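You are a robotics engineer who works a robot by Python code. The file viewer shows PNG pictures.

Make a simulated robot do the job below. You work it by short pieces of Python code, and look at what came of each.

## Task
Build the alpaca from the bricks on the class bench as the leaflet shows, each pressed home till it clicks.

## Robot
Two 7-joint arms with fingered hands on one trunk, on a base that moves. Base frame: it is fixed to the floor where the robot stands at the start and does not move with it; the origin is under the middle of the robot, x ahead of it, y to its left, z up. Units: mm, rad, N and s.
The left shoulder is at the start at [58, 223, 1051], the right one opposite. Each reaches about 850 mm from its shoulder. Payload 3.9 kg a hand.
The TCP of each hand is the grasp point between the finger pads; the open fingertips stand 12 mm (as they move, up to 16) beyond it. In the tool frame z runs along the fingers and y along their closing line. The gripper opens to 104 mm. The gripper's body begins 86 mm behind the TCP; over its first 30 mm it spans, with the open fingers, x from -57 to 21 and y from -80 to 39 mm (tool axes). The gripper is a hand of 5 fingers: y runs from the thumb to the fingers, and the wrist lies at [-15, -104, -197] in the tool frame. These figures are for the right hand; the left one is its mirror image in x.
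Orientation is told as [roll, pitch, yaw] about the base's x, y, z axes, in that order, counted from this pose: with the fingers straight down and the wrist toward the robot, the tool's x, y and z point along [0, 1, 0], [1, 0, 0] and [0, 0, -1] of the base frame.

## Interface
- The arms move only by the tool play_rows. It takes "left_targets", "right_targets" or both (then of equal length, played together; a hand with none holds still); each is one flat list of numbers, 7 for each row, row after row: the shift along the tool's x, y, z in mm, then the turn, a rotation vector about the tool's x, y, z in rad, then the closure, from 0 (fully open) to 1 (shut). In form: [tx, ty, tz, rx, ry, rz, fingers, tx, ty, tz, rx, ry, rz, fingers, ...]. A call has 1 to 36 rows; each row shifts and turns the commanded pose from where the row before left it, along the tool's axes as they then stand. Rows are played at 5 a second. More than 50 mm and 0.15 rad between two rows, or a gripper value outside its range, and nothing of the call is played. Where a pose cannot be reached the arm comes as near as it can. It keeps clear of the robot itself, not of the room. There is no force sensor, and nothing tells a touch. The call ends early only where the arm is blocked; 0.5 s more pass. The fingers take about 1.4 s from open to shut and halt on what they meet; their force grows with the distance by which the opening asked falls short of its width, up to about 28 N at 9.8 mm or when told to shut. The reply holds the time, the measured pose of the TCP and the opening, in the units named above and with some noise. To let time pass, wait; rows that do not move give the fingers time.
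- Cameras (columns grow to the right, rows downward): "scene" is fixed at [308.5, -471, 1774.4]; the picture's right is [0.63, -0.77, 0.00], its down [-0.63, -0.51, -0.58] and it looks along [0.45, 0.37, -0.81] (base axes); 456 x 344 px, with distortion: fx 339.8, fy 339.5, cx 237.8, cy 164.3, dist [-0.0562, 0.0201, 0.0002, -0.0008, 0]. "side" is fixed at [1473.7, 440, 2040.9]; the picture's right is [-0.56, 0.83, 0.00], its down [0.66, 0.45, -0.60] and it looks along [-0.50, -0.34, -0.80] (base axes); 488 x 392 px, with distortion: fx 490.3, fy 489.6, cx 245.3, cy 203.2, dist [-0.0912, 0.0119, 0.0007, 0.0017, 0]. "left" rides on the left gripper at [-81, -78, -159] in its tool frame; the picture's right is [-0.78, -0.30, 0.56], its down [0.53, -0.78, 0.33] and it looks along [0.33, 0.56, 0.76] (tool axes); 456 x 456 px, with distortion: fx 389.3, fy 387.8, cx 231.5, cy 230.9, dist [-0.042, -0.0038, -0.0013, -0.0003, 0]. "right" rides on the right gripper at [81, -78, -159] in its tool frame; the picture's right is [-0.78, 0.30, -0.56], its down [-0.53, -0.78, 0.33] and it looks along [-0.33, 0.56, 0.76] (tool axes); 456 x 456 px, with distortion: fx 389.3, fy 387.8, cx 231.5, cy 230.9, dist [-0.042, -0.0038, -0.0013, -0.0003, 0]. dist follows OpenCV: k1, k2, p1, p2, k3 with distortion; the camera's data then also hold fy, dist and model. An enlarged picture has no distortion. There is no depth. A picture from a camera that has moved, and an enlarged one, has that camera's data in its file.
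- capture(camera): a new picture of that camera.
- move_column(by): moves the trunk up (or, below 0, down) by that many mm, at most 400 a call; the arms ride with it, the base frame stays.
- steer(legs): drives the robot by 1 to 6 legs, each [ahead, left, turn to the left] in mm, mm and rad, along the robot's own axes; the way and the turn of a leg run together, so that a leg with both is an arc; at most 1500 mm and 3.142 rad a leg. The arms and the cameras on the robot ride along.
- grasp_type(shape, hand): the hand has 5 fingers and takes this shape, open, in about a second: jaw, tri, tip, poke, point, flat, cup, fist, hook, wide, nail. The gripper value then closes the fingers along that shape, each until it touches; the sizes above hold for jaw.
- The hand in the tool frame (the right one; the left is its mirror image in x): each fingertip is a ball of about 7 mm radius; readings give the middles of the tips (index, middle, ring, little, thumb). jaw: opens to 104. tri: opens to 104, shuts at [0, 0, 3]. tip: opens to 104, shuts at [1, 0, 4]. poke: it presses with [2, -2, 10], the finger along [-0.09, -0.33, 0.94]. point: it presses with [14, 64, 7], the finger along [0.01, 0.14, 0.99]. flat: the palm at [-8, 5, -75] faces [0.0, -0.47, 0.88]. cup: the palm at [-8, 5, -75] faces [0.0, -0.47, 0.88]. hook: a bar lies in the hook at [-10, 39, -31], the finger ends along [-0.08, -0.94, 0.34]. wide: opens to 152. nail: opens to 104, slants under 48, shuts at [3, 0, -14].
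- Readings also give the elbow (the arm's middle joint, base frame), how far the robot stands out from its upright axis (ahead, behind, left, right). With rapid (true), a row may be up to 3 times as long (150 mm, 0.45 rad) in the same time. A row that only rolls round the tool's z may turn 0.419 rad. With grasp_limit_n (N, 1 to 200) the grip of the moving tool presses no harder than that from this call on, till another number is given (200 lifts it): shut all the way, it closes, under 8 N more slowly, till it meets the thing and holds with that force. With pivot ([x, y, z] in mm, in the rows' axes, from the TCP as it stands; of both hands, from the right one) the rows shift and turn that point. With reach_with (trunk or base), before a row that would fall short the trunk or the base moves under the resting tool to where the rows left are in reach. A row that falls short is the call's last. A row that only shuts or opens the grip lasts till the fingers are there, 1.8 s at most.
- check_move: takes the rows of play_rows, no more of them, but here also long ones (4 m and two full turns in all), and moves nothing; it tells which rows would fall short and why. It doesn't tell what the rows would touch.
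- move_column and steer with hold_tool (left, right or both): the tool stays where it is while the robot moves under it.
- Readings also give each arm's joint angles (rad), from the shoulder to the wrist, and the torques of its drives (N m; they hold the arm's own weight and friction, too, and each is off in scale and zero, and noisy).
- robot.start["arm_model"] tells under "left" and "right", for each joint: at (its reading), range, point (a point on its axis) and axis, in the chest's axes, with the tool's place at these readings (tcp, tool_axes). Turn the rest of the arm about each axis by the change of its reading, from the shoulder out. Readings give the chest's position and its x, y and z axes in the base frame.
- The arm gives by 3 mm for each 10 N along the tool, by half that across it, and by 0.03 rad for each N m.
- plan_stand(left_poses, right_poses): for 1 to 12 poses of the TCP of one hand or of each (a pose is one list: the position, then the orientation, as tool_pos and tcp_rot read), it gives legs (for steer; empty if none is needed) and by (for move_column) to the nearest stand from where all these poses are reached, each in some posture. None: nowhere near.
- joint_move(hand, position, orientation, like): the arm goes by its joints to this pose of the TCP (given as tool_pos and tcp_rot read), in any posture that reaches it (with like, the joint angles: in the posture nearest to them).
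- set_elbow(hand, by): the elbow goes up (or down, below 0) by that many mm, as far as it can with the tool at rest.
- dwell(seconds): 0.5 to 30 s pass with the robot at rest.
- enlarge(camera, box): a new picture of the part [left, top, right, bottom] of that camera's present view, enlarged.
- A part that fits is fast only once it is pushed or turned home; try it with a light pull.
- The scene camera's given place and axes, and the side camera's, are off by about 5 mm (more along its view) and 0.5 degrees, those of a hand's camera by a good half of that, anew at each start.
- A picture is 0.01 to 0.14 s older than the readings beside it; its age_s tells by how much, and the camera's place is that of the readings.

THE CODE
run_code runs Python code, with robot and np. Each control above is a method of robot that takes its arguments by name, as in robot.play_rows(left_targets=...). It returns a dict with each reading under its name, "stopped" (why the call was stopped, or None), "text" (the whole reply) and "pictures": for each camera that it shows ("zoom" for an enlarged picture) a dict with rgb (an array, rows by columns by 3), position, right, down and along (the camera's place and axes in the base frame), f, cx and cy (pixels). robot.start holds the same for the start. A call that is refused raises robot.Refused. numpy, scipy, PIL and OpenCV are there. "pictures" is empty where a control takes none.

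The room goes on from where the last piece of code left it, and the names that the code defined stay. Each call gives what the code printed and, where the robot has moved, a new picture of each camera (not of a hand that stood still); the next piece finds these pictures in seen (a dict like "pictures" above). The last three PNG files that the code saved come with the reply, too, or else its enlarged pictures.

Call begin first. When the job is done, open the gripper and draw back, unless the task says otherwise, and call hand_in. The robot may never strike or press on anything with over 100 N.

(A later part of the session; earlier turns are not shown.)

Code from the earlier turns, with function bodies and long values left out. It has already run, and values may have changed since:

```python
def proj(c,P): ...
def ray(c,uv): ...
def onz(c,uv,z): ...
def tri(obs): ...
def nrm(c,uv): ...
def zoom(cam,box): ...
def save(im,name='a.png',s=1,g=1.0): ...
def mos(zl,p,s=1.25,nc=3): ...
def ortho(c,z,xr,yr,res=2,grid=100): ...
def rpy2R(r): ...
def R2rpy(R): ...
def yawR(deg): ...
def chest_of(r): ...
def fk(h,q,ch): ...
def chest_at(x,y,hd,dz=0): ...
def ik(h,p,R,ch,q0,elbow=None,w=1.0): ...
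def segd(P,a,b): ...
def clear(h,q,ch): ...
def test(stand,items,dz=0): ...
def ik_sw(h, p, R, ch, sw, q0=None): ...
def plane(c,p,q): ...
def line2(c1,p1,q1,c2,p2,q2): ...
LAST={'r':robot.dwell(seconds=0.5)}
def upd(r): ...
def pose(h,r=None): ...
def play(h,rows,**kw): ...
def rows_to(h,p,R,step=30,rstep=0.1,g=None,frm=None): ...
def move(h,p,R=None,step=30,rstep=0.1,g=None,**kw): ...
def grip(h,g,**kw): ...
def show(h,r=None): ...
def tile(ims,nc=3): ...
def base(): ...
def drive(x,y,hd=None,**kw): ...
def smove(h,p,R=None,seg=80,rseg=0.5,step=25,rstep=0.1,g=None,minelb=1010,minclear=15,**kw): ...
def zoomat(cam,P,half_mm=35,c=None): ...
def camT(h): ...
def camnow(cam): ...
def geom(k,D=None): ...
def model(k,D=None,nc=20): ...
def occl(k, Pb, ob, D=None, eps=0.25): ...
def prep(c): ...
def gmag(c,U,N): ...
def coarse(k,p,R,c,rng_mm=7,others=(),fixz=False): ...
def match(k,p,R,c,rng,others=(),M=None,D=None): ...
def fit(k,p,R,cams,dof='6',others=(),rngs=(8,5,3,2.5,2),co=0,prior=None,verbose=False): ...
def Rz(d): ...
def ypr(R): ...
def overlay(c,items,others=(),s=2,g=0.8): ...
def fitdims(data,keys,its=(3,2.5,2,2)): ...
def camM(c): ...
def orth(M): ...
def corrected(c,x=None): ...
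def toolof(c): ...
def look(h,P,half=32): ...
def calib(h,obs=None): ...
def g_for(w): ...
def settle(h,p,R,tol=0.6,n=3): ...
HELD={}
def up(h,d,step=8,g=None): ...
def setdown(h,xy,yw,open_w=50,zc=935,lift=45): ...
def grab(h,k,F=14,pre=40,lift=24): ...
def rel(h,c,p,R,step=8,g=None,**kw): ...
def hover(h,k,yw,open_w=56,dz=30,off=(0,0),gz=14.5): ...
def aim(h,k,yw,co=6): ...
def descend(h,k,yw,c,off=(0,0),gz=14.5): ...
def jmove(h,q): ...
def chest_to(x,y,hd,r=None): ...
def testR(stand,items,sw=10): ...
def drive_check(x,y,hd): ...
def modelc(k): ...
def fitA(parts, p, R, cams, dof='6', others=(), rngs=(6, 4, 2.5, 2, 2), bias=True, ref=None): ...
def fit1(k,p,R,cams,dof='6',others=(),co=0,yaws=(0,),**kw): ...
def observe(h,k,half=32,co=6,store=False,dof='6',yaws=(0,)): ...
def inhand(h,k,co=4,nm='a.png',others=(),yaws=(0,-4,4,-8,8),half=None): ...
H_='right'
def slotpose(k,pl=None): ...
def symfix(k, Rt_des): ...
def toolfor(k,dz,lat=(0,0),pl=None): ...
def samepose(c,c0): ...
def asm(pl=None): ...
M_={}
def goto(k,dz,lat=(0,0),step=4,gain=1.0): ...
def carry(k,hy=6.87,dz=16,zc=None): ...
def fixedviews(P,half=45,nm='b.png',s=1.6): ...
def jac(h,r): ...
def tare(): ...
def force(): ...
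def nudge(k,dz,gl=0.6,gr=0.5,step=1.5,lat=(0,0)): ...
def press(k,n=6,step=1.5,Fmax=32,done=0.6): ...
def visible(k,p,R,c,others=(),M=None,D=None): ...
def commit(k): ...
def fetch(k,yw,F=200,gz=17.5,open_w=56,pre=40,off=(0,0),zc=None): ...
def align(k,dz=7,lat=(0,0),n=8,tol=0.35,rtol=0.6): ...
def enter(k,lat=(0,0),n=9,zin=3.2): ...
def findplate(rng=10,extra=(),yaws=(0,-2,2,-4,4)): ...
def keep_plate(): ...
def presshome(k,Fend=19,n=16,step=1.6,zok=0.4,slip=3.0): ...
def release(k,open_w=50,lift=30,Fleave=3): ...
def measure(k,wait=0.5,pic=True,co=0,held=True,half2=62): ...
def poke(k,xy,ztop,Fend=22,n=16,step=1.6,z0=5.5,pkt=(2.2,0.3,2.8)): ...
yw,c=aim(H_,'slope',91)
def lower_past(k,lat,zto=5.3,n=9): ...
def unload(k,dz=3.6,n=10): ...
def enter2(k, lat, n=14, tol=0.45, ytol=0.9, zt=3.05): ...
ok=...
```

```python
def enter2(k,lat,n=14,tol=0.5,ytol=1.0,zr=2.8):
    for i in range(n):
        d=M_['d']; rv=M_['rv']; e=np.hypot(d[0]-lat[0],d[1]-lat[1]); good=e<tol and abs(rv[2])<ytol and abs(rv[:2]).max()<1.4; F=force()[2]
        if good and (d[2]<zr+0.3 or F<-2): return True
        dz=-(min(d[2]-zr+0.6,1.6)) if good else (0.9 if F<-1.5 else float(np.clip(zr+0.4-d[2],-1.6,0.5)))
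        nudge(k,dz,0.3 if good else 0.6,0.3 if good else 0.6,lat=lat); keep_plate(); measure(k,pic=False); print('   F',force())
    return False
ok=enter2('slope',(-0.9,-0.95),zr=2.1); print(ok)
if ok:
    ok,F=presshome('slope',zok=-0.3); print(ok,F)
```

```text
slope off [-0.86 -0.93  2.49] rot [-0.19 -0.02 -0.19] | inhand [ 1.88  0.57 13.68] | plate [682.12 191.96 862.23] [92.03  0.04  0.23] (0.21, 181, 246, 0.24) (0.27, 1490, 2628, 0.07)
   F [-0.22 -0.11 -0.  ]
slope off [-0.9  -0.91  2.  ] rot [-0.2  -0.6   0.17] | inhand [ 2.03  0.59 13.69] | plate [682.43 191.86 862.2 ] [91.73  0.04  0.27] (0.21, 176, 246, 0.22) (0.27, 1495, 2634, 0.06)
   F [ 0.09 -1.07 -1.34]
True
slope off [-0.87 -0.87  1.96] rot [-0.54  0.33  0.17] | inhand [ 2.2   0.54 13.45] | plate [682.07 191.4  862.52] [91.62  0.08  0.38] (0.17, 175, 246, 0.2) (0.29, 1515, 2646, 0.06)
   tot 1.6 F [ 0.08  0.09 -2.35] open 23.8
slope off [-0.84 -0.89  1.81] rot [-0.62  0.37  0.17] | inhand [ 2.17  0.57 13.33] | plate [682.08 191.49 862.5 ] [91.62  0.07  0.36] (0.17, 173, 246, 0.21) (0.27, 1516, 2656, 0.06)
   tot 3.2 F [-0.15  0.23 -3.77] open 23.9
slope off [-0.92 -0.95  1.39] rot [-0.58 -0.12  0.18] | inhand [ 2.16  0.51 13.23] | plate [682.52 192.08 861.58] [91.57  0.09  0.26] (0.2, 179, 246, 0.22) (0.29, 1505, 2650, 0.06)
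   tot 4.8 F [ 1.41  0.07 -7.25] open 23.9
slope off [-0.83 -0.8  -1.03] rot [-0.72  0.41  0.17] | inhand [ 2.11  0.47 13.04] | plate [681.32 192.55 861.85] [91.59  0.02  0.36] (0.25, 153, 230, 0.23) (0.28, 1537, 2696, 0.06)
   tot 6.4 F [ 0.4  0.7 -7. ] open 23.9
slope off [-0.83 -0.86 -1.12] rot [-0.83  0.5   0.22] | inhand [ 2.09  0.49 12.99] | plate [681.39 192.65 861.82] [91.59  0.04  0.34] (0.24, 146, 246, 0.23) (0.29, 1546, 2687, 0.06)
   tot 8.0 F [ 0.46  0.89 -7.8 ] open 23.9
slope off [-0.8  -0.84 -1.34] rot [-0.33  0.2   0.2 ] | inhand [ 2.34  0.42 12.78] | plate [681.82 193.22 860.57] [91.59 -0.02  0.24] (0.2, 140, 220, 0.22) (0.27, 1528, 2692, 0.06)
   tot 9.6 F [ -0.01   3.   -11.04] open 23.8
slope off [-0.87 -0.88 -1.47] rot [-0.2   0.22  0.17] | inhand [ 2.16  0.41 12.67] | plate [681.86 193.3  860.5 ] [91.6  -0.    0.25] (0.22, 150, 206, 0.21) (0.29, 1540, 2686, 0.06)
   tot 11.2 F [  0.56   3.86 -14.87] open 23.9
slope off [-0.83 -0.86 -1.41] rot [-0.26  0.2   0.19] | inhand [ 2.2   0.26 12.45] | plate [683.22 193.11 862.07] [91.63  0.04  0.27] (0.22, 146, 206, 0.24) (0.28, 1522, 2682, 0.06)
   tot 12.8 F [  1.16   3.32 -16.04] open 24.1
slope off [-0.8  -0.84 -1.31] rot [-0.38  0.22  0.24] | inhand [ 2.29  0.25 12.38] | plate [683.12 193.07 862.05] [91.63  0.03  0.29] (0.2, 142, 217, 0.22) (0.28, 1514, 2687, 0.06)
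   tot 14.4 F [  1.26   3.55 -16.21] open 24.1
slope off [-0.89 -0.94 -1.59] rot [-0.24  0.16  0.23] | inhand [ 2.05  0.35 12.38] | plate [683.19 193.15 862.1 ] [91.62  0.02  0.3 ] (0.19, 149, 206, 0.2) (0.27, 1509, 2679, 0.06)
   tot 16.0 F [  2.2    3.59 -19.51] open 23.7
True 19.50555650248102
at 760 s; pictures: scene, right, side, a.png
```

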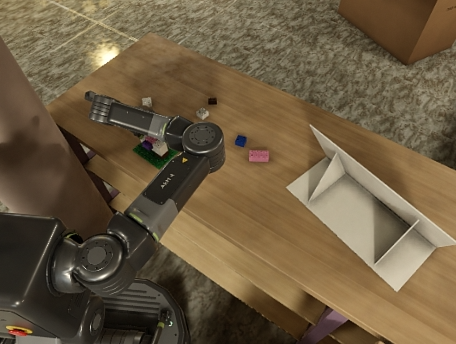

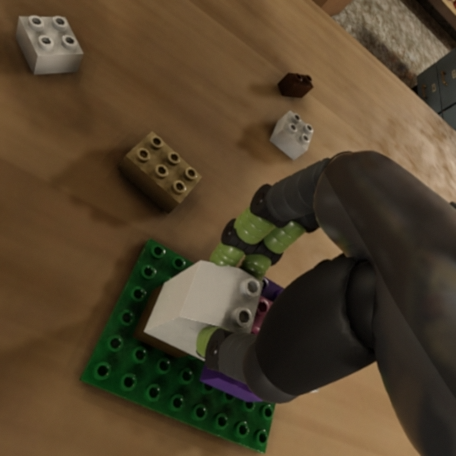

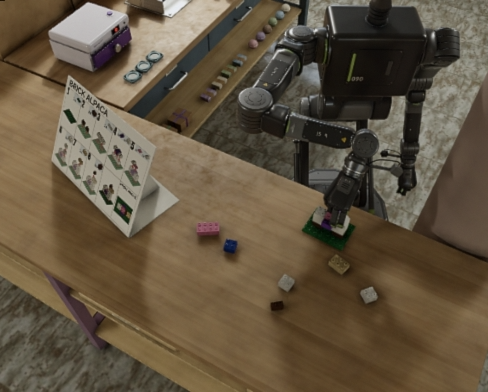

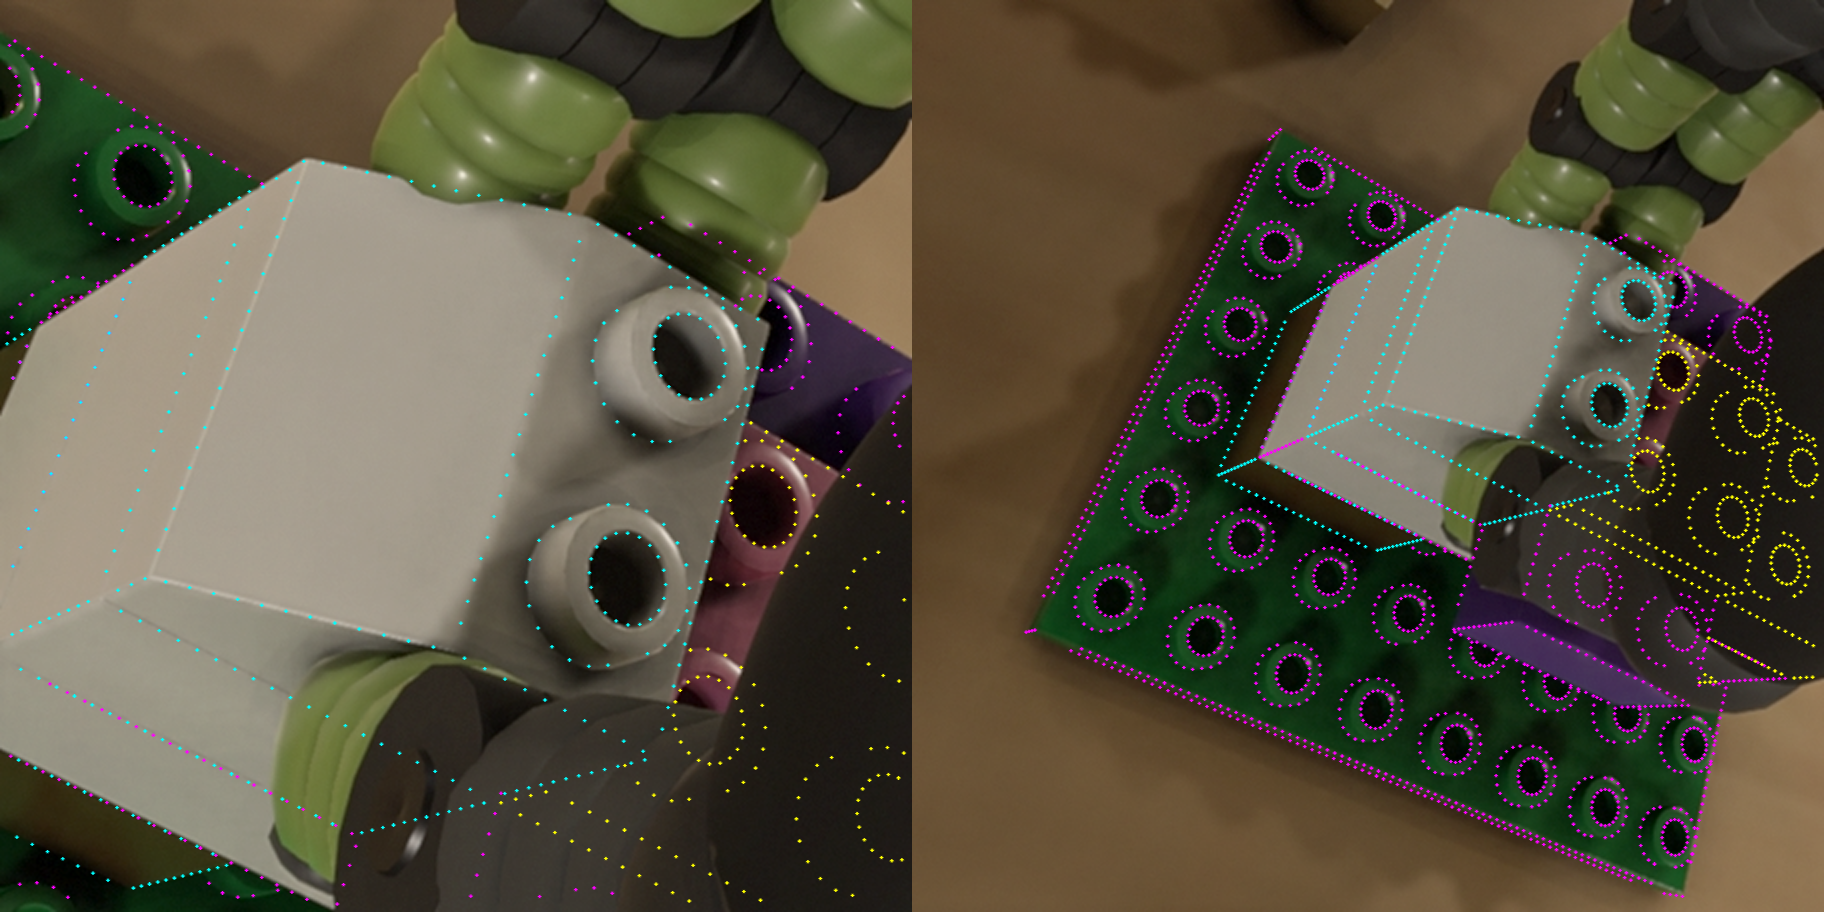

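```python
release('slope'); commit('slope')
fetch('wD',-2)
carry('wD',hy=1.6,dz=20); measure('wD',co=3)
print(align('wD',12,(-1.1,-0.55),tol=0.6,rtol=0.9,n=5)); measure('wD')
```

```text
F [ 2.56  1.72 -8.03]
slope off [-0.85 -0.84 -1.32] rot [-0.31  0.24  0.25] | inhand [ 2.35  0.47 12.94] | plate [683.5  194.25 862.  ] [91.88 -0.06  0.34] (0.2, 147, 246, 0.22) (0.27, 1503, 2686, 0.06)
slope off [-0.69 -0.71 -1.27] rot [-0.46  0.24  0.24] | inhand [ 2.48  1.   39.4 ] | plate [683.   192.97 862.27] [91.64 -0.04  0.37] (0.19, 167, 215, 0.27) (0.27, 1815, 2783, 0.05)
  wD [904.87 183.56 862.21] [178.18   0.     0.  ] (0.26, 267, 321, 0.21)
  wD [905.73 182.84 860.35] [178.17   0.     0.  ] (0.31, 271, 320, 0.19)
 rest [ 0.11  0.93 -2.78]
right pos [906.3, 184.7, 879.1] rot [-0.06 -0.17 -1.66] open 54.7 elbow [646.3, -82.2, 1117.4] q [ 1.51  0.5  -1.6   0.98  0.91 -1.2   1.28] clear [227, 321] t 773.9
opening 23.4 [[8.4, 20.1, 5.1], [-9.9, 19.3, 3.7], [-25.0, -7.2, -59.5], [-35.5, -7.2, -65.6], [0.3, -20.5, 3.0]]
 held wD tool [-1.69  0.83 16.73] world [905.31 183.84 885.07] [178.72  -0.12   0.43] (0.21, 232, 320, 0.17)
right pos [683.0, 162.2, 961.1] rot [0.4  0.   1.43] open 23.1 elbow [649.9, -151.6, 1160.5] q [ 1.66  0.71 -1.58  1.97  0.97 -1.74  1.8 ] clear [195, 174] t 784.2
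wD off [-1.82  0.76 18.68] rot [-0.01  0.25  1.17] | inhand [-1.97  0.77 16.63] | plate [683.63 193.44 862.62] [91.75  0.06  0.26] (0.21, 222, 320, 0.17) (0.27, 2024, 2559, 0.05)
wD off [-0.33 -0.97 13.16] rot [-0.08 -0.53  0.04] | inhand [-1.96  0.75 16.64] | plate [683.01 192.97 862.41] [91.78 -0.06  0.3 ] (0.24, 231, 320, 0.17) (0.27, 2020, 2574, 0.05)
wD off [-0.71 -0.96 12.1 ] rot [-0.11  0.15 -0.4 ] | inhand [-1.78  0.73 16.6 ] | plate [682.57 193.27 862.48] [91.61 -0.07  0.34] (0.23, 232, 319, 0.17) (0.28, 1962, 2561, 0.05)
True
wD off [-0.64 -0.89 12.09] rot [-0.1   0.14 -0.39] | inhand [-1.77  0.73 16.59] | plate [682.57 193.22 862.49] [91.6  -0.07  0.32] (0.23, 225, 319, 0.17) (0.32, 1969, 2562, 0.05)
at 788 s; pictures: scene, right, side, a.png
```

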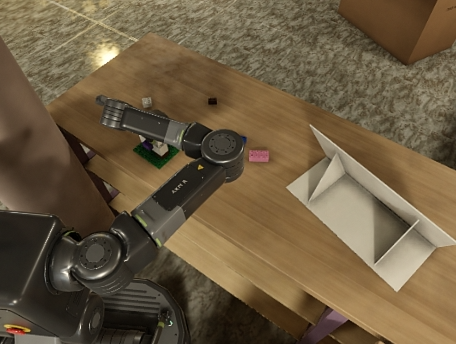

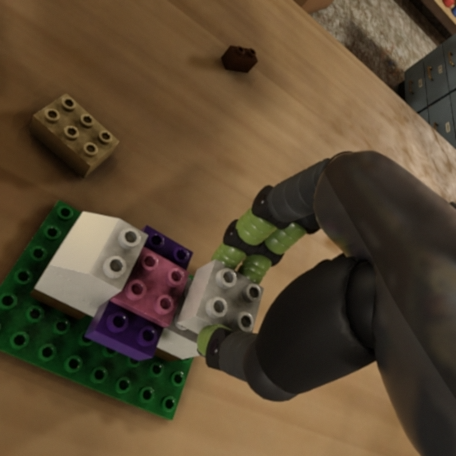

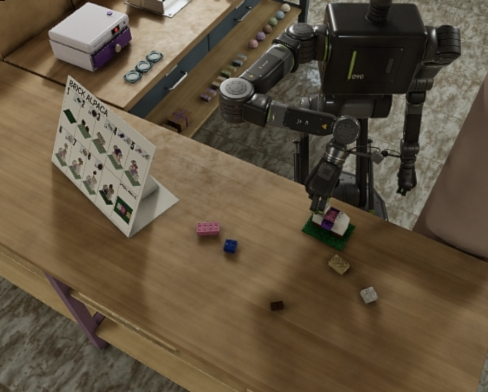

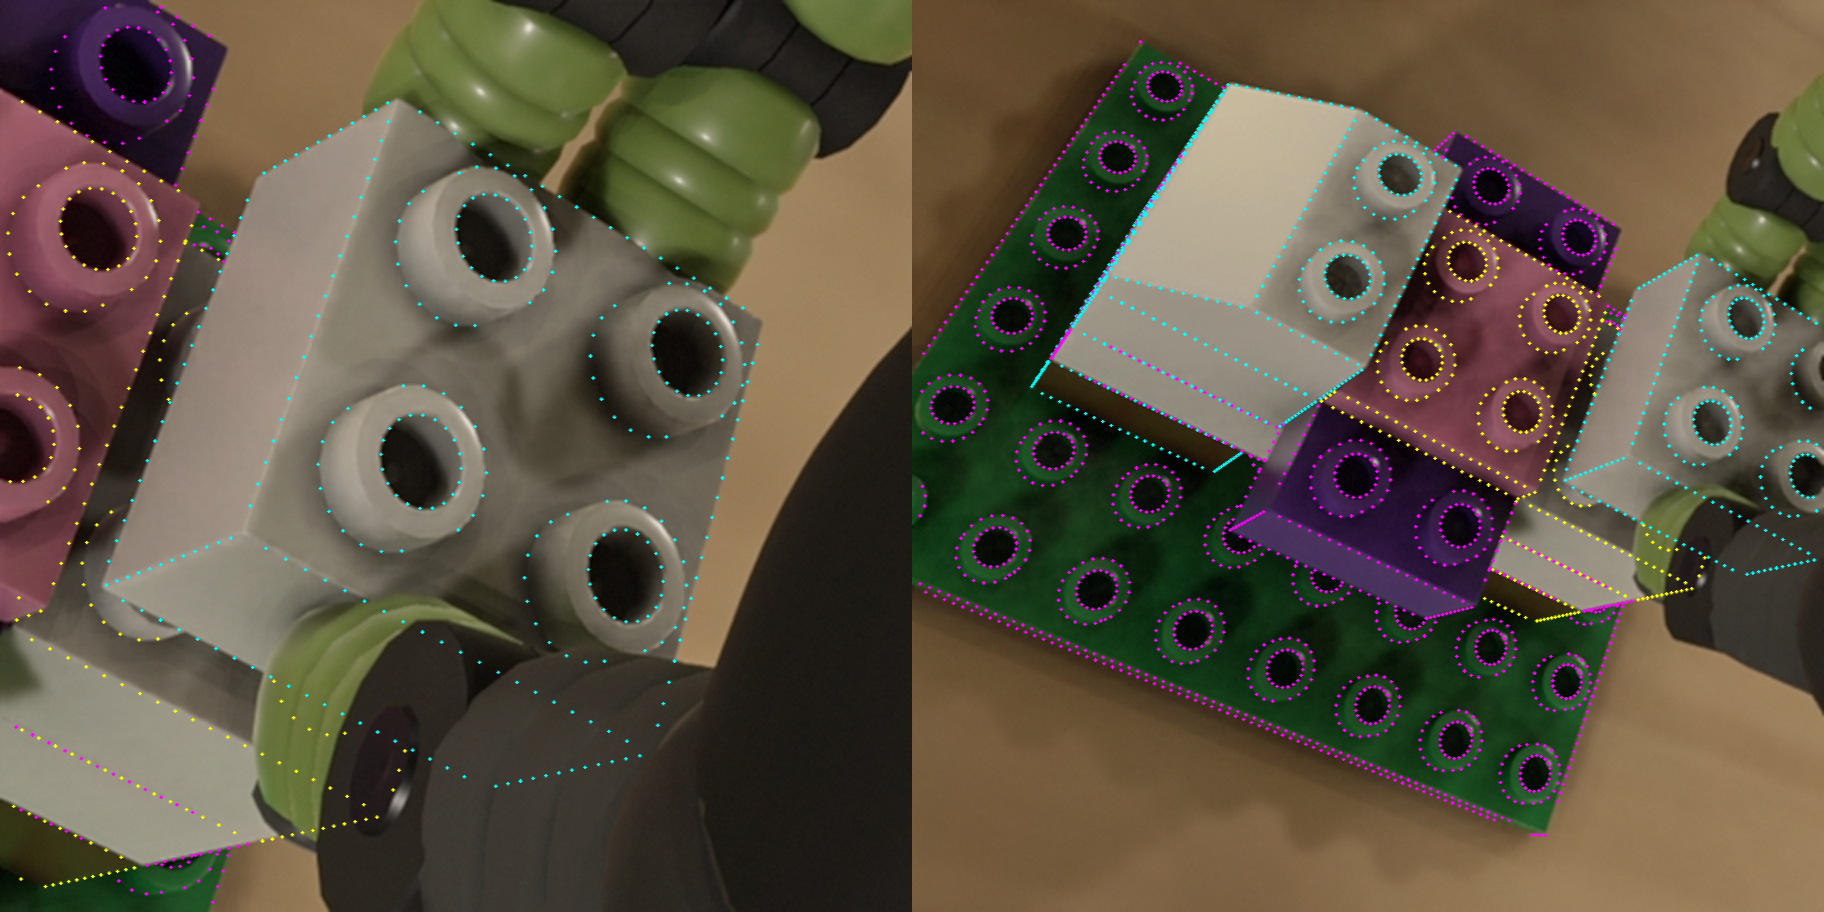

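```python
def presshome(k,Fend=19,n=16,step=1.6,slip=3.0,Fstuck=13):
    tot=0;z0=HELD[H_][1][2];d0=M_['d'][2]
    for i in range(n):
        nudge(k,-step,0,0);tot+=step;keep_plate();d,rv=measure(k,pic=False);F=force();print('   tot %.1f'%tot,'F',F,'open',LAST['r'][H_+'_opening'])
        if abs(rv[:2]).max()>6 or -F[2]>Fend or z0-HELD[H_][1][2]>slip or M_['q1'][1]<0.3*M_['q1'][2] or (-F[2]>Fstuck and d0-d[2]<1.2): break
    it=[(k,*M_['b'])]+asm(M_['pl']);save(tile([overlay(M_['c1'],it),overlay(M_['c2'],it)],2),'a.png')
    return bool(d[2]<0.2 and abs(rv[:2]).max()<1),float(-F[2])
ok=lower_past('wD',(-1.0,-0.55)) and enter2('wD',(-0.58,-0.58),zr=2.6); print(ok)
if ok:
    ok,F=presshome('wD'); print(ok,F)
    if ok: release('wD')
```

```text
wD off [-1.49 -0.22  9.27] rot [-0.07  0.12 -0.42] | inhand [-1.75  0.71 16.57] | plate [682.85 192.68 862.09] [91.63 -0.12  0.37] (0.24, 235, 319, 0.16) (0.3, 1987, 2550, 0.05)
   F [-0.1  -0.04  0.14]
wD off [-1.77 -0.32  6.85] rot [-0.08  0.15 -0.42] | inhand [-1.77  0.72 16.57] | plate [683.15 193.   861.93] [91.68  0.05  0.23] (0.24, 243, 319, 0.16) (0.29, 1972, 2525, 0.05)
   F [-0.19 -0.15  0.25]
wD off [ 0.02 -0.28  5.31] rot [-0.07  0.02  0.04] | inhand [-0.58  0.56 16.6 ] | plate [683.24 193.01 863.68] [91.63  0.04  0.29] (0.23, 239, 320, 0.16) (0.26, 1984, 2533, 0.05)
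   F [-0.32  0.29 -0.09]
wD off [-0.89 -0.85  4.15] rot [-0.17  0.07 -0.13] | inhand [-0.52  0.55 16.61] | plate [682.45 193.3  861.22] [91.62 -0.01  0.34] (0.26, 247, 320, 0.17) (0.27, 1827, 2389, 0.05)
   F [ 0.18  0.3  -0.35]
wD off [-0.51 -0.49  2.85] rot [-0.14 -0.02 -0.16] | inhand [-0.46  0.53 16.61] | plate [682.21 192.66 862.24] [91.79 -0.03  0.37] (0.25, 228, 300, 0.17) (0.28, 1884, 2424, 0.05)
   F [ 0.02 -0.15 -0.36]
True
wD off [-0.55 -0.52  2.54] rot [-0.19  0.24 -0.07] | inhand [-0.55  0.56 16.51] | plate [682.05 192.88 862.15] [91.67 -0.03  0.37] (0.23, 223, 300, 0.17) (0.3, 1880, 2420, 0.05)
   tot 1.6 F [-0.12 -0.41 -2.42] open 22.6
wD off [-0.54 -0.51  2.27] rot [-0.37  0.86 -0.07] | inhand [-0.82  0.53 16.15] | plate [683.35 193.81 863.19] [91.61 -0.03  0.3 ] (0.26, 222, 299, 0.17) (0.28, 1892, 2440, 0.05)
   tot 3.2 F [-0.79  1.27 -6.15] open 22.6
wD off [-0.53 -0.49  2.18] rot [-0.13  0.8  -0.67] | inhand [-1.41  0.59 16.03] | plate [682.01 192.92 862.25] [91.61  0.06  0.35] (0.3, 235, 300, 0.17) (0.28, 1901, 2456, 0.05)
   tot 4.8 F [ 0.34  0.15 -7.75] open 23.1
wD off [-0.56 -0.54  1.89] rot [-0.11  1.21 -0.61] | inhand [-1.72  0.55 15.96] | plate [682.03 192.93 862.31] [91.6   0.06  0.35] (0.24, 223, 299, 0.16) (0.27, 2026, 2554, 0.05)
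   tot 6.4 F [ 0.75  0.41 -9.43] open 22.8
wD off [-0.55 -0.55  1.69] rot [-0.08  1.01 -0.47] | inhand [-1.65  0.43 15.84] | plate [682.81 192.96 861.32] [91.72  0.03  0.29] (0.25, 227, 299, 0.16) (0.27, 1894, 2442, 0.05)
   tot 8.0 F [  1.7   -0.   -10.96] open 22.8
wD off [-0.38 -0.24 -0.52] rot [ 0.21  0.61 -0.27] | inhand [-1.19  0.04 15.58] | plate [683.78 192.98 862.64] [91.57 -0.03  0.22] (0.22, 218, 297, 0.16) (0.29, 1941, 2496, 0.05)
   tot 9.6 F [ 2.37  0.98 -9.88] open 22.7
wD off [-0.41 -0.34 -0.7 ] rot [ 0.11  0.28 -0.14] | inhand [-1.37  0.11 15.46] | plate [683.78 193.01 862.67] [91.59 -0.03  0.24] (0.26, 220, 297, 0.17) (0.27, 1954, 2524, 0.05)
   tot 11.2 F [  2.25   2.39 -13.03] open 22.7
wD off [-0.42 -0.38 -0.73] rot [ 0.04  0.27 -0.12] | inhand [-1.43  0.03 15.19] | plate [682.49 193.11 861.45] [91.74 -0.06  0.31] (0.24, 224, 297, 0.17) (0.27, 1900, 2471, 0.05)
   tot 12.8 F [  2.55   3.55 -16.41] open 22.8
wD off [-0.39 -0.32 -0.72] rot [ 0.15  0.28 -0.15] | inhand [-1.56 -0.12 14.94] | plate [682.5  193.2  861.51] [91.76 -0.08  0.27] (0.21, 229, 297, 0.17) (0.27, 2007, 2554, 0.05)
   tot 14.4 F [  2.82   3.34 -18.19] open 23.0
wD off [-0.45 -0.47 -0.76] rot [-0.09  0.25 -0.08] | inhand [-1.52  0.07 14.76] | plate [683.24 192.68 862.11] [91.64  0.01  0.27] (0.28, 218, 297, 0.18) (0.29, 1887, 2448, 0.05)
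   tot 16.0 F [  1.7    1.71 -21.62] open 22.7
True 21.62070579348839
F [-0.42 -0.67 -2.84]
wD off [-0.36 -0.24 -0.61] rot [ 0.25  0.23 -0.2 ] | inhand [-1.17  0.01 15.69] | plate [683.35 193.47 863.3 ] [91.8   0.06  0.21] (0.24, 219, 297, 0.16) (0.27, 2009, 2554, 0.05)
wD off [-0.5  -0.57 -1.07] rot [-0.2   0.2  -0.03] | inhand [-0.65  0.81 43.71] | plate [682.11 194.67 861.73] [91.7  -0.03  0.33] (0.27, 244, 298, 0.18) (0.28, 1946, 2462, 0.05)
at 810 s; pictures: scene, right, side, a.png
```

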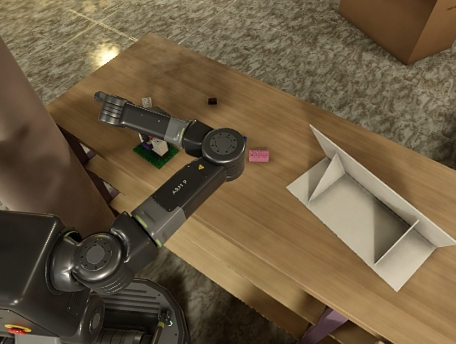

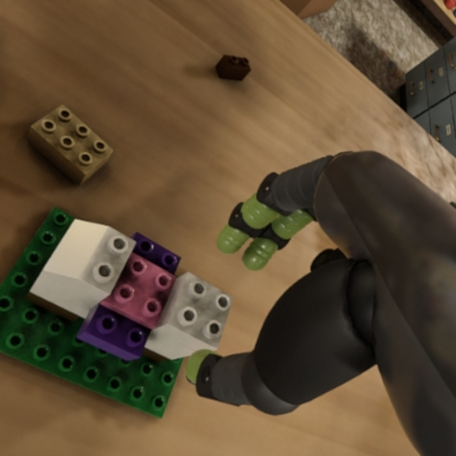

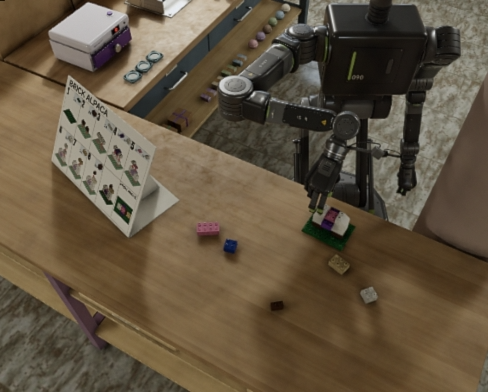

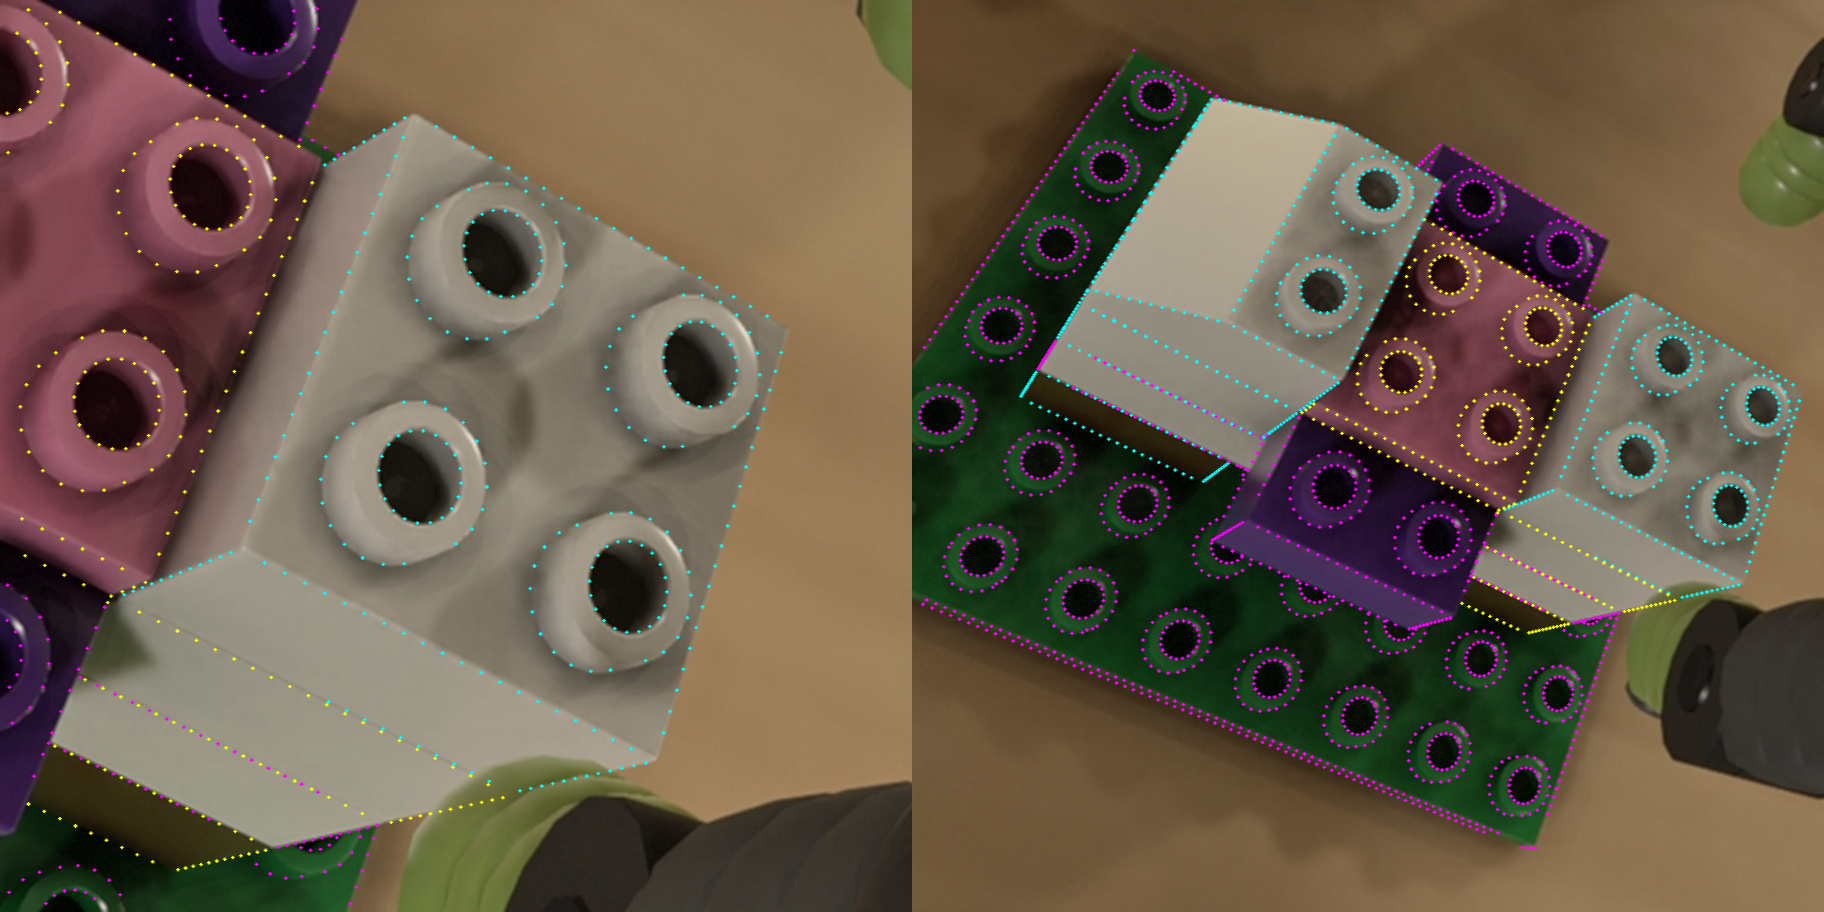

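```python
commit('wD'); up(H_,20,10)
print(drive_check(220,45,35))
smove(H_,[700,170,1000],yawR(15)); drive(220,45); show('right'); show('left')
rows=rows_to(H_,[815,385,985],yawR(53),step=50,rstep=0.15)+rows_to(H_,[815,385,876],yawR(53),step=50,frm=(np.array([815,385,985.]),yawR(53)))
t=robot.check_move(right_targets=[float(x) for x in np.ravel(rows)])['text']; print(t)
if t.startswith('every'): fetch('wC',53)
```

```text
[161. 167.]
base [221.1  41.6] 35.06501706200638
right pos [748.3, 184.9, 999.5] rot [ 0.    0.06 15.07] open 50.5 elbow [697.0, -157.5, 1175.1] q [ 1.72  0.76 -1.54  1.94  1.02 -1.6   1.5 ] clear [156, 200] t 813.5
left pos [25.2, 261.6, 364.8] rot [ 6.36 17.59 32.43] open 16.8 elbow [-48.7, 172.3, 874.9] q [-0.57  0.12  0.01  0.94 -0.02  0.03  0.01] clear [850, 169] t 813.5
every row is in reach
right fingertips at the last pose, as now bent (base frame): [[827.0, 416.0, 871.0], [841.0, 405.0, 871.0], [830.0, 364.0, 931.0], [839.0, 357.0, 937.0], [795.0, 359.0, 872.0]]
  wC [813.53 384.09 861.88] [143.92   0.     0.  ] (0.34, 280, 321, 0.2)
  wC [814.2  384.05 860.6 ] [144.01   0.     0.  ] (0.38, 283, 320, 0.18)
 rest [-1.07 -0.8  -2.28]
right pos [815.2, 384.2, 879.0] rot [-0.34  0.23 54.03] open 55.5 elbow [667.8, 7.9, 1101.7] q [ 1.47  0.26 -1.53  0.95  1.17 -0.9   0.47] clear [269, 163] t 821.6
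opening 24.9 [[8.7, 21.2, 3.5], [-8.1, 21.1, 3.3], [-24.8, -7.8, -62.6], [-35.8, -8.0, -67.3], [0.8, -20.7, 3.2]]
 held wC tool [ 0.78  1.88 17.48] world [814.84 384.12 886.83] [143.18   1.34   0.4 ] (0.22, 234, 321, 0.17)
at 825 s; pictures: scene, right, left, side, a.png
```

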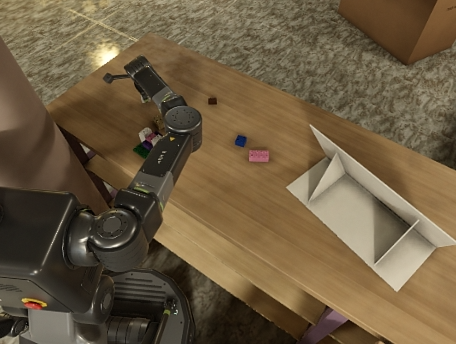

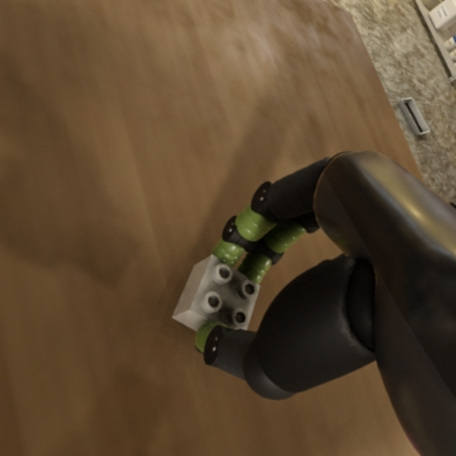

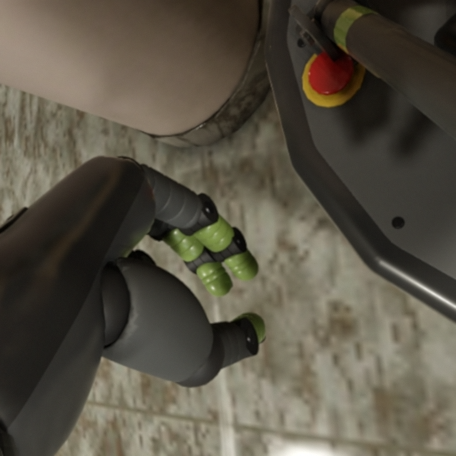

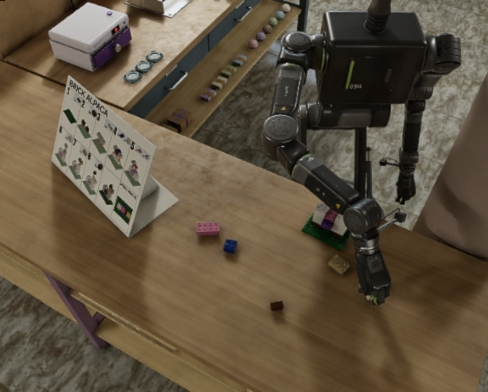

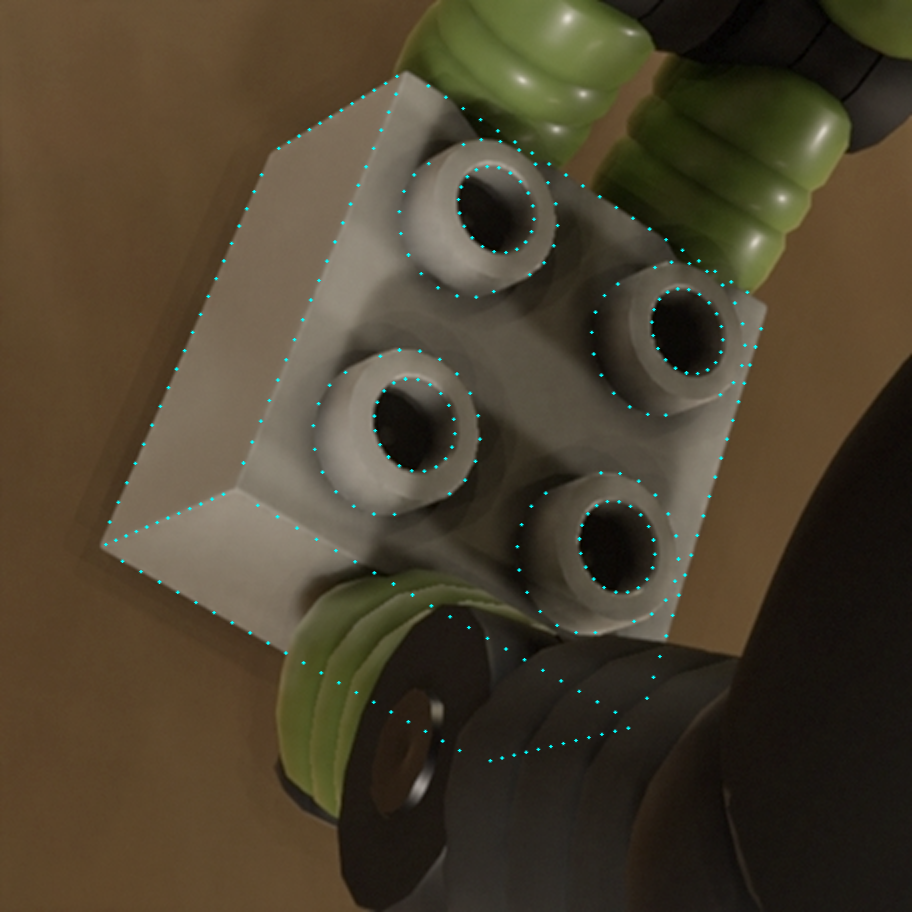

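```python
up(H_,55,14); upd(robot.move_column(by=40)); smove(H_,[810,330,1000],yawR(35)); drive(175,29); show('right')
inhand(H_,'wC',nm=None)
carry('wC',hy=1.6,dz=18); measure('wC',co=3)
print(align('wC',6.5,(-0.5,-0.5),tol=0.6,rtol=0.9,n=5)); measure('wC')
```

```text
base [173.2  32.3] 35.06501706200638
right pos [763.1, 314.5, 998.3] rot [ 0.   -0.4  34.95] open 24.8 elbow [613.1, -33.2, 1089.6] q [ 1.23  0.28 -0.89  1.27  0.6  -1.46  0.69] clear [288, 135] t 830.6
 held wC tool [ 0.94  1.86 17.29] world [763.11 317.11 980.18] [123.84   0.9   -0.11] (0.28, 234, 321, 0.19)
right pos [681.9, 161.1, 979.8] rot [ 1.2  -0.34  2.86] open 24.9 elbow [615.1, -136.1, 1053.3] q [ 1.04  0.58 -0.93  1.97  0.52 -1.99  1.42] clear [238, 175] t 834.6
wC off [ 1.19  1.31 17.78] rot [-0.75 -0.49 -1.37] | inhand [ 1.15  1.81 17.34] | plate [682.32 192.51 861.41] [91.63  0.03  0.37] (0.27, 219, 321, 0.17) (0.27, 1861, 2452, 0.06)
wC off [0.14 0.57 7.04] rot [ 0.22 -0.29  2.06] | inhand [ 0.75  1.68 17.3 ] | plate [681.45 193.35 863.1 ] [91.59 -0.06  0.31] (0.18, 223, 320, 0.16) (0.26, 1852, 2474, 0.06)
wC off [-0.98 -1.34  6.08] rot [-0.16  0.05  0.57] | inhand [ 0.77  1.65 17.26] | plate [683.08 193.37 862.47] [91.7   0.04  0.41] (0.21, 223, 320, 0.17) (0.26, 1810, 2415, 0.06)
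wC off [-0.46 -0.43  7.04] rot [ 0.19  0.31 -0.09] | inhand [ 0.86  1.62 17.2 ] | plate [682.28 192.79 862.01] [91.66 -0.    0.3 ] (0.17, 225, 320, 0.16) (0.27, 1814, 2417, 0.06)
True
wC off [-0.54 -0.46  6.86] rot [ 0.18  0.31 -0.09] | inhand [ 0.81  1.68 17.29] | plate [682.3  192.81 861.99] [91.66 -0.    0.3 ] (0.21, 223, 320, 0.17) (0.26, 1822, 2421, 0.06)
at 839 s; pictures: scene, right, left, side, a.png
```

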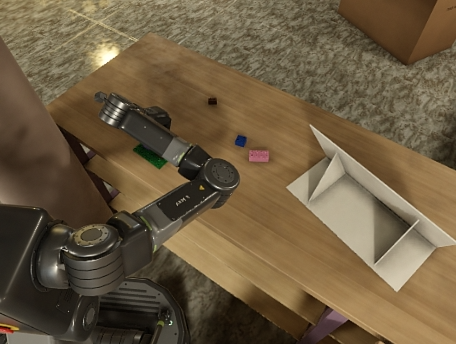

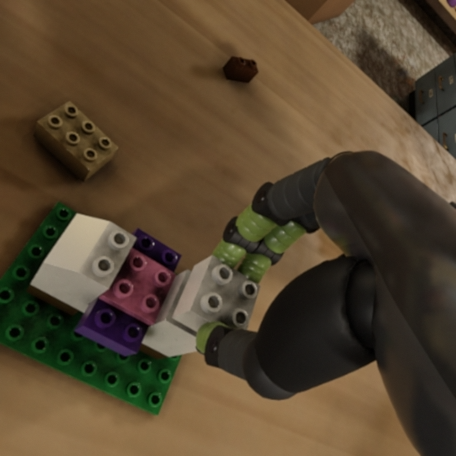

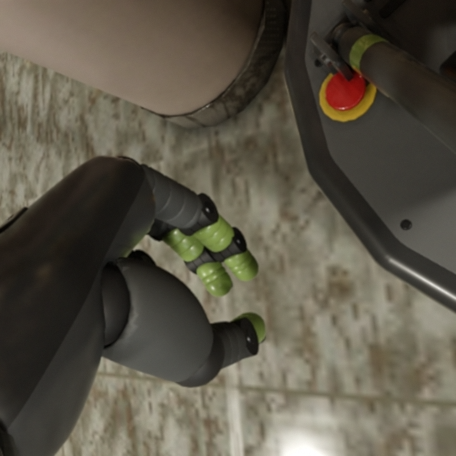

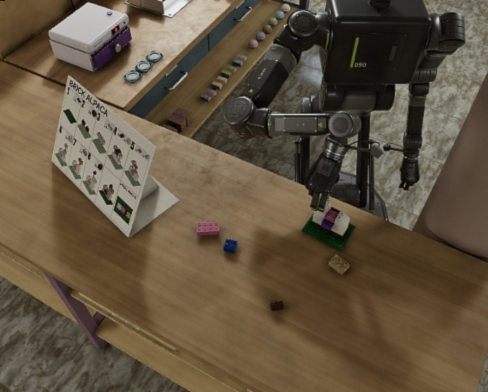

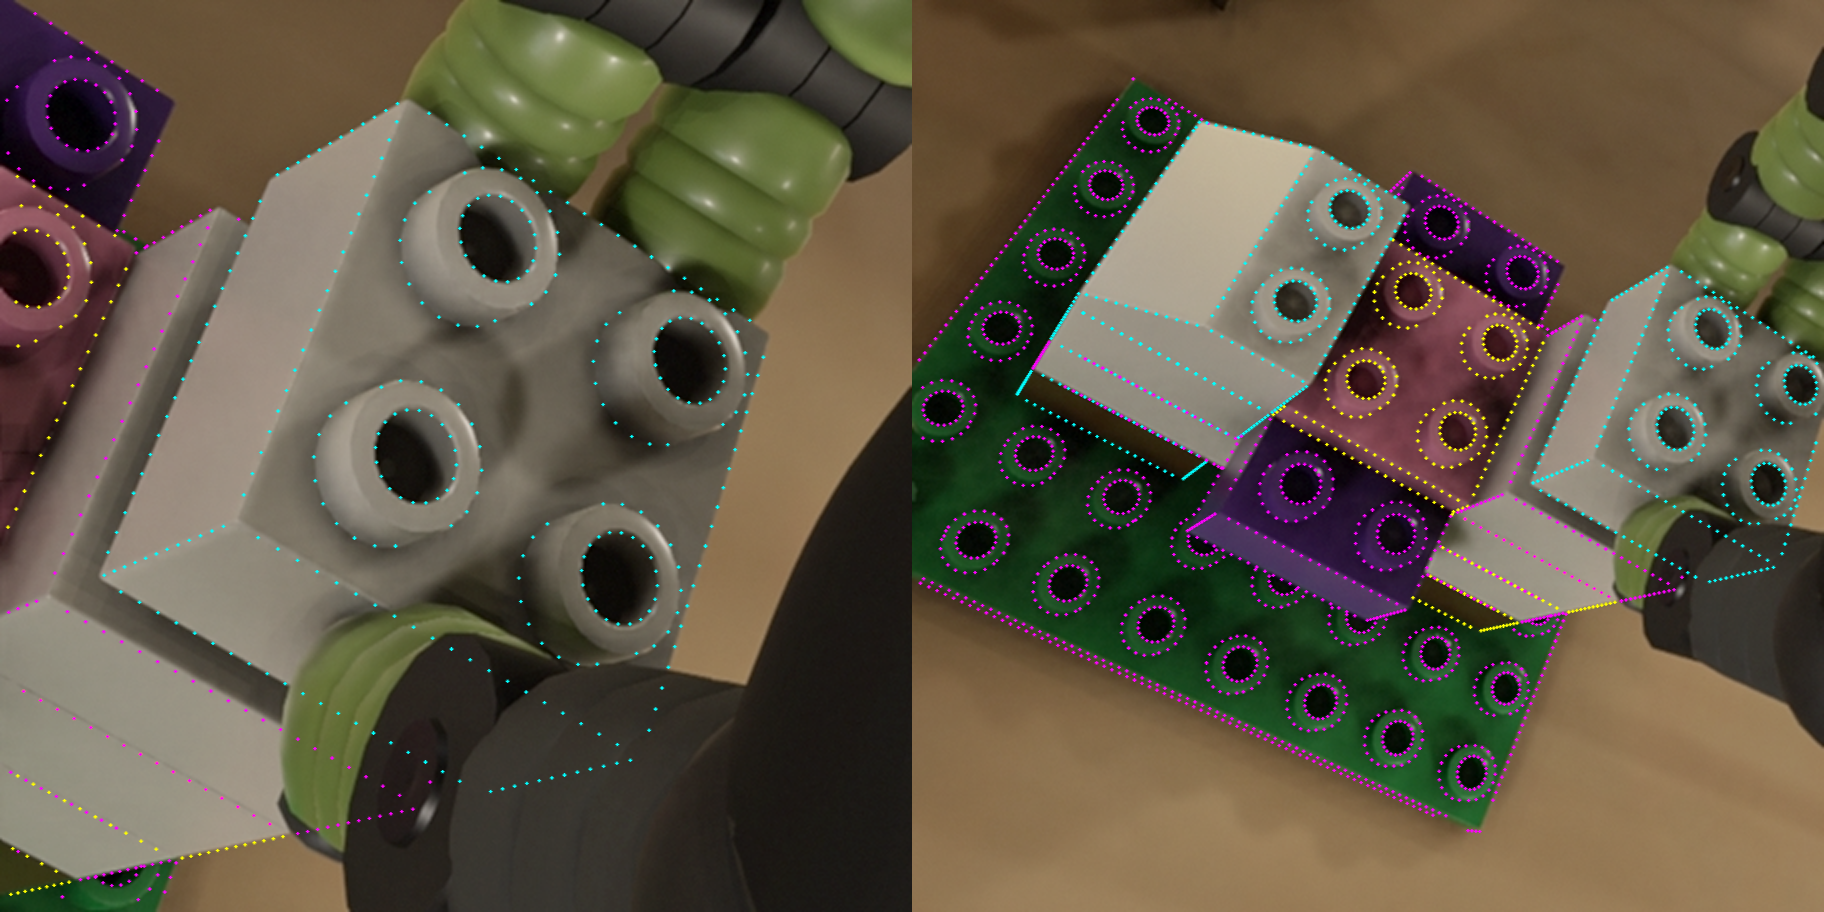

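```python
up(H_,18,6); upd(robot.set_elbow(hand=H_,by=140)); show(H_)
measure('wC',co=3,pic=False); print(align('wC',6.5,(-0.5,-0.5),tol=0.7,rtol=1.0,n=5)); show(H_); tare()
ok=enter2('wC',(-0.55,-0.55),zr=2.6); print(ok)
if ok:
    ok,F=presshome('wC'); print(ok,F)
    if ok: release('wC')
```

```text
right pos [682.0, 159.8, 987.5] rot [0.52 0.63 2.23] open 24.5 elbow [645.8, -153.6, 1233.1] q [ 1.77  0.7  -1.8   1.96  1.03 -1.58  1.86] clear [221, 178] t 842.0
wC off [-2.57  1.33 24.81] rot [ 0.4   0.53 -1.64] | inhand [ 0.33  1.61 17.3 ] | plate [683.27 194.39 862.4 ] [91.65  0.02  0.39] (0.2, 221, 321, 0.16) (0.27, 1911, 2453, 0.06)
wC off [-0.28 -1.42  6.64] rot [-0.01 -0.12  1.15] | inhand [ 0.05  1.46 17.19] | plate [682.49 193.16 861.52] [91.67  0.09  0.38] (0.2, 216, 320, 0.17) (0.27, 1832, 2429, 0.06)
wC off [-0.51 -0.19  6.48] rot [-0.11 -0.16  0.37] | inhand [ 0.04  1.45 17.18] | plate [683.71 192.71 862.06] [91.59 -0.02  0.37] (0.18, 228, 320, 0.17) (0.27, 1843, 2433, 0.06)
True
right pos [683.8, 161.3, 969.4] rot [0.97 0.   2.98] open 24.5 elbow [646.4, -153.3, 1220.2] q [ 1.72  0.7  -1.81  1.96  0.97 -1.55  1.87] clear [216, 178] t 845.9
wC off [ 0.54 -0.45  4.82] rot [-0.1  -0.15  0.38] | inhand [ 0.03  1.45 17.19] | plate [683.62 193.39 863.17] [91.63 -0.01  0.38] (0.18, 220, 320, 0.17) (0.25, 1873, 2457, 0.05)
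   F [-0.36 -0.34  0.6 ]
wC off [-1.07 -0.27  3.66] rot [-0.17 -0.21 -0.12] | inhand [ 0.04  1.44 17.17] | plate [681.38 194.33 862.62] [91.66 -0.02  0.36] (0.18, 222, 320, 0.16) (0.28, 1857, 2436, 0.05)
   F [-0.14 -0.22  0.41]
wC off [-0.1  -0.47  3.39] rot [ 0.19  0.07 -0.1 ] | inhand [ 0.03  1.45 17.17] | plate [683.74 194.16 860.81] [91.68 -0.03  0.38] (0.18, 222, 320, 0.17) (0.26, 1837, 2454, 0.06)
   F [-0.09 -0.13  0.06]
wC off [-0.53 -0.6   2.58] rot [ 0.18 -0.3  -0.04] | inhand [ 0.14  1.45 17.11] | plate [683.63 194.19 862.18] [91.64 -0.07  0.31] (0.2, 223, 320, 0.17) (0.26, 1851, 2437, 0.06)
   F [ 0.05 -1.09 -1.67]
True
wC off [-0.53 -0.59  2.33] rot [ 0.15 -0.08 -0.03] | inhand [-0.04  1.41 16.98] | plate [683.98 194.16 862.1 ] [91.71 -0.05  0.31] (0.22, 221, 320, 0.17) (0.26, 1865, 2446, 0.06)
   tot 1.6 F [ 0.12 -0.3  -3.98] open 24.5
wC off [-0.49 -0.57  2.15] rot [ 0.22 -0.21  0.18] | inhand [ 1.01  1.05 16.82] | plate [683.32 192.94 861.63] [91.81 -0.04  0.41] (0.2, 224, 320, 0.17) (0.26, 1848, 2426, 0.06)
   tot 3.2 F [ 1.12  0.93 -5.73] open 24.0
wC off [-0.51 -0.62  2.  ] rot [ 0.09 -0.17  0.26] | inhand [ 1.01  1.09 16.7 ] | plate [683.3  192.71 861.63] [91.83 -0.02  0.4 ] (0.21, 224, 320, 0.16) (0.26, 1827, 2445, 0.06)
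   tot 4.8 F [ 0.83  1.46 -7.82] open 24.0
wC off [-0.54 -0.68  0.21] rot [-0.35  0.76  0.19] | inhand [ 0.96  1.24 16.68] | plate [683.86 193.18 862.17] [91.76  0.03  0.41] (0.25, 226, 321, 0.17) (0.27, 1879, 2450, 0.05)
   tot 6.4 F [-0.14  2.93 -8.92] open 23.9
wC off [-0.27 -0.33 -0.6 ] rot [-0.01  0.31  0.05] | inhand [ 1.33  0.86 16.26] | plate [683.56 193.09 861.66] [91.65 -0.06  0.39] (0.21, 213, 320, 0.17) (0.26, 1871, 2460, 0.05)
   tot 8.0 F [ 0.13  3.02 -9.9 ] open 23.9
wC off [-0.22 -0.27 -0.54] rot [0.03 0.31 0.01] | inhand [ 1.36  0.77 16.08] | plate [683.57 192.98 861.7 ] [91.69 -0.06  0.39] (0.23, 218, 321, 0.17) (0.27, 1871, 2467, 0.05)
   tot 9.6 F [ -0.01   3.73 -11.59] open 23.9
wC off [-0.25 -0.3  -0.59] rot [0.07 0.34 0.  ] | inhand [ 1.55  0.53 15.92] | plate [683.24 194.76 861.67] [91.74 -0.04  0.35] (0.23, 216, 321, 0.17) (0.26, 1850, 2465, 0.05)
   tot 11.2 F [  2.57   3.6  -13.38] open 24.0
wC off [-0.24 -0.29 -0.59] rot [ 0.08  0.32 -0.01] | inhand [ 1.44  0.58 15.75] | plate [683.3  194.93 861.72] [91.71 -0.03  0.32] (0.24, 217, 321, 0.17) (0.26, 1868, 2474, 0.05)
   tot 12.8 F [  1.17   4.59 -15.47] open 24.0
wC off [-0.27 -0.33 -0.61] rot [0.03 0.31 0.05] | inhand [ 0.32  0.71 15.54] | plate [683.75 194.09 862.29] [91.81 -0.04  0.35] (0.25, 208, 321, 0.17) (0.26, 1868, 2489, 0.05)
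   tot 14.4 F [  1.93   3.8  -18.73] open 24.6
wC off [-0.3  -0.38 -0.69] rot [0.02 0.36 0.04] | inhand [ 0.15  0.68 15.5 ] | plate [683.74 194.14 862.23] [91.81 -0.06  0.34] (0.26, 215, 321, 0.18) (0.28, 1863, 2478, 0.05)
   tot 16.0 F [  2.35   4.39 -20.83] open 24.6
True 20.83117412819943
F [-0.95 -0.3  -4.79]
wC off [-0.33 -0.35 -0.66] rot [0.   0.27 0.03] | inhand [ 0.6   1.06 16.51] | plate [683.77 194.38 862.82] [91.76  0.02  0.4 ] (0.25, 213, 320, 0.18) (0.27, 1872, 2465, 0.05)
wC off [-0.35 -0.32 -0.72] rot [ 0.05  0.37 -0.01] | inhand [ 1.26  1.65 43.69] | plate [684.02 193.41 863.2 ] [91.69  0.01  0.33] (0.26, 234, 321, 0.18) (0.27, 1948, 2533, 0.06)
at 867 s; pictures: scene, right, side, a.png
```

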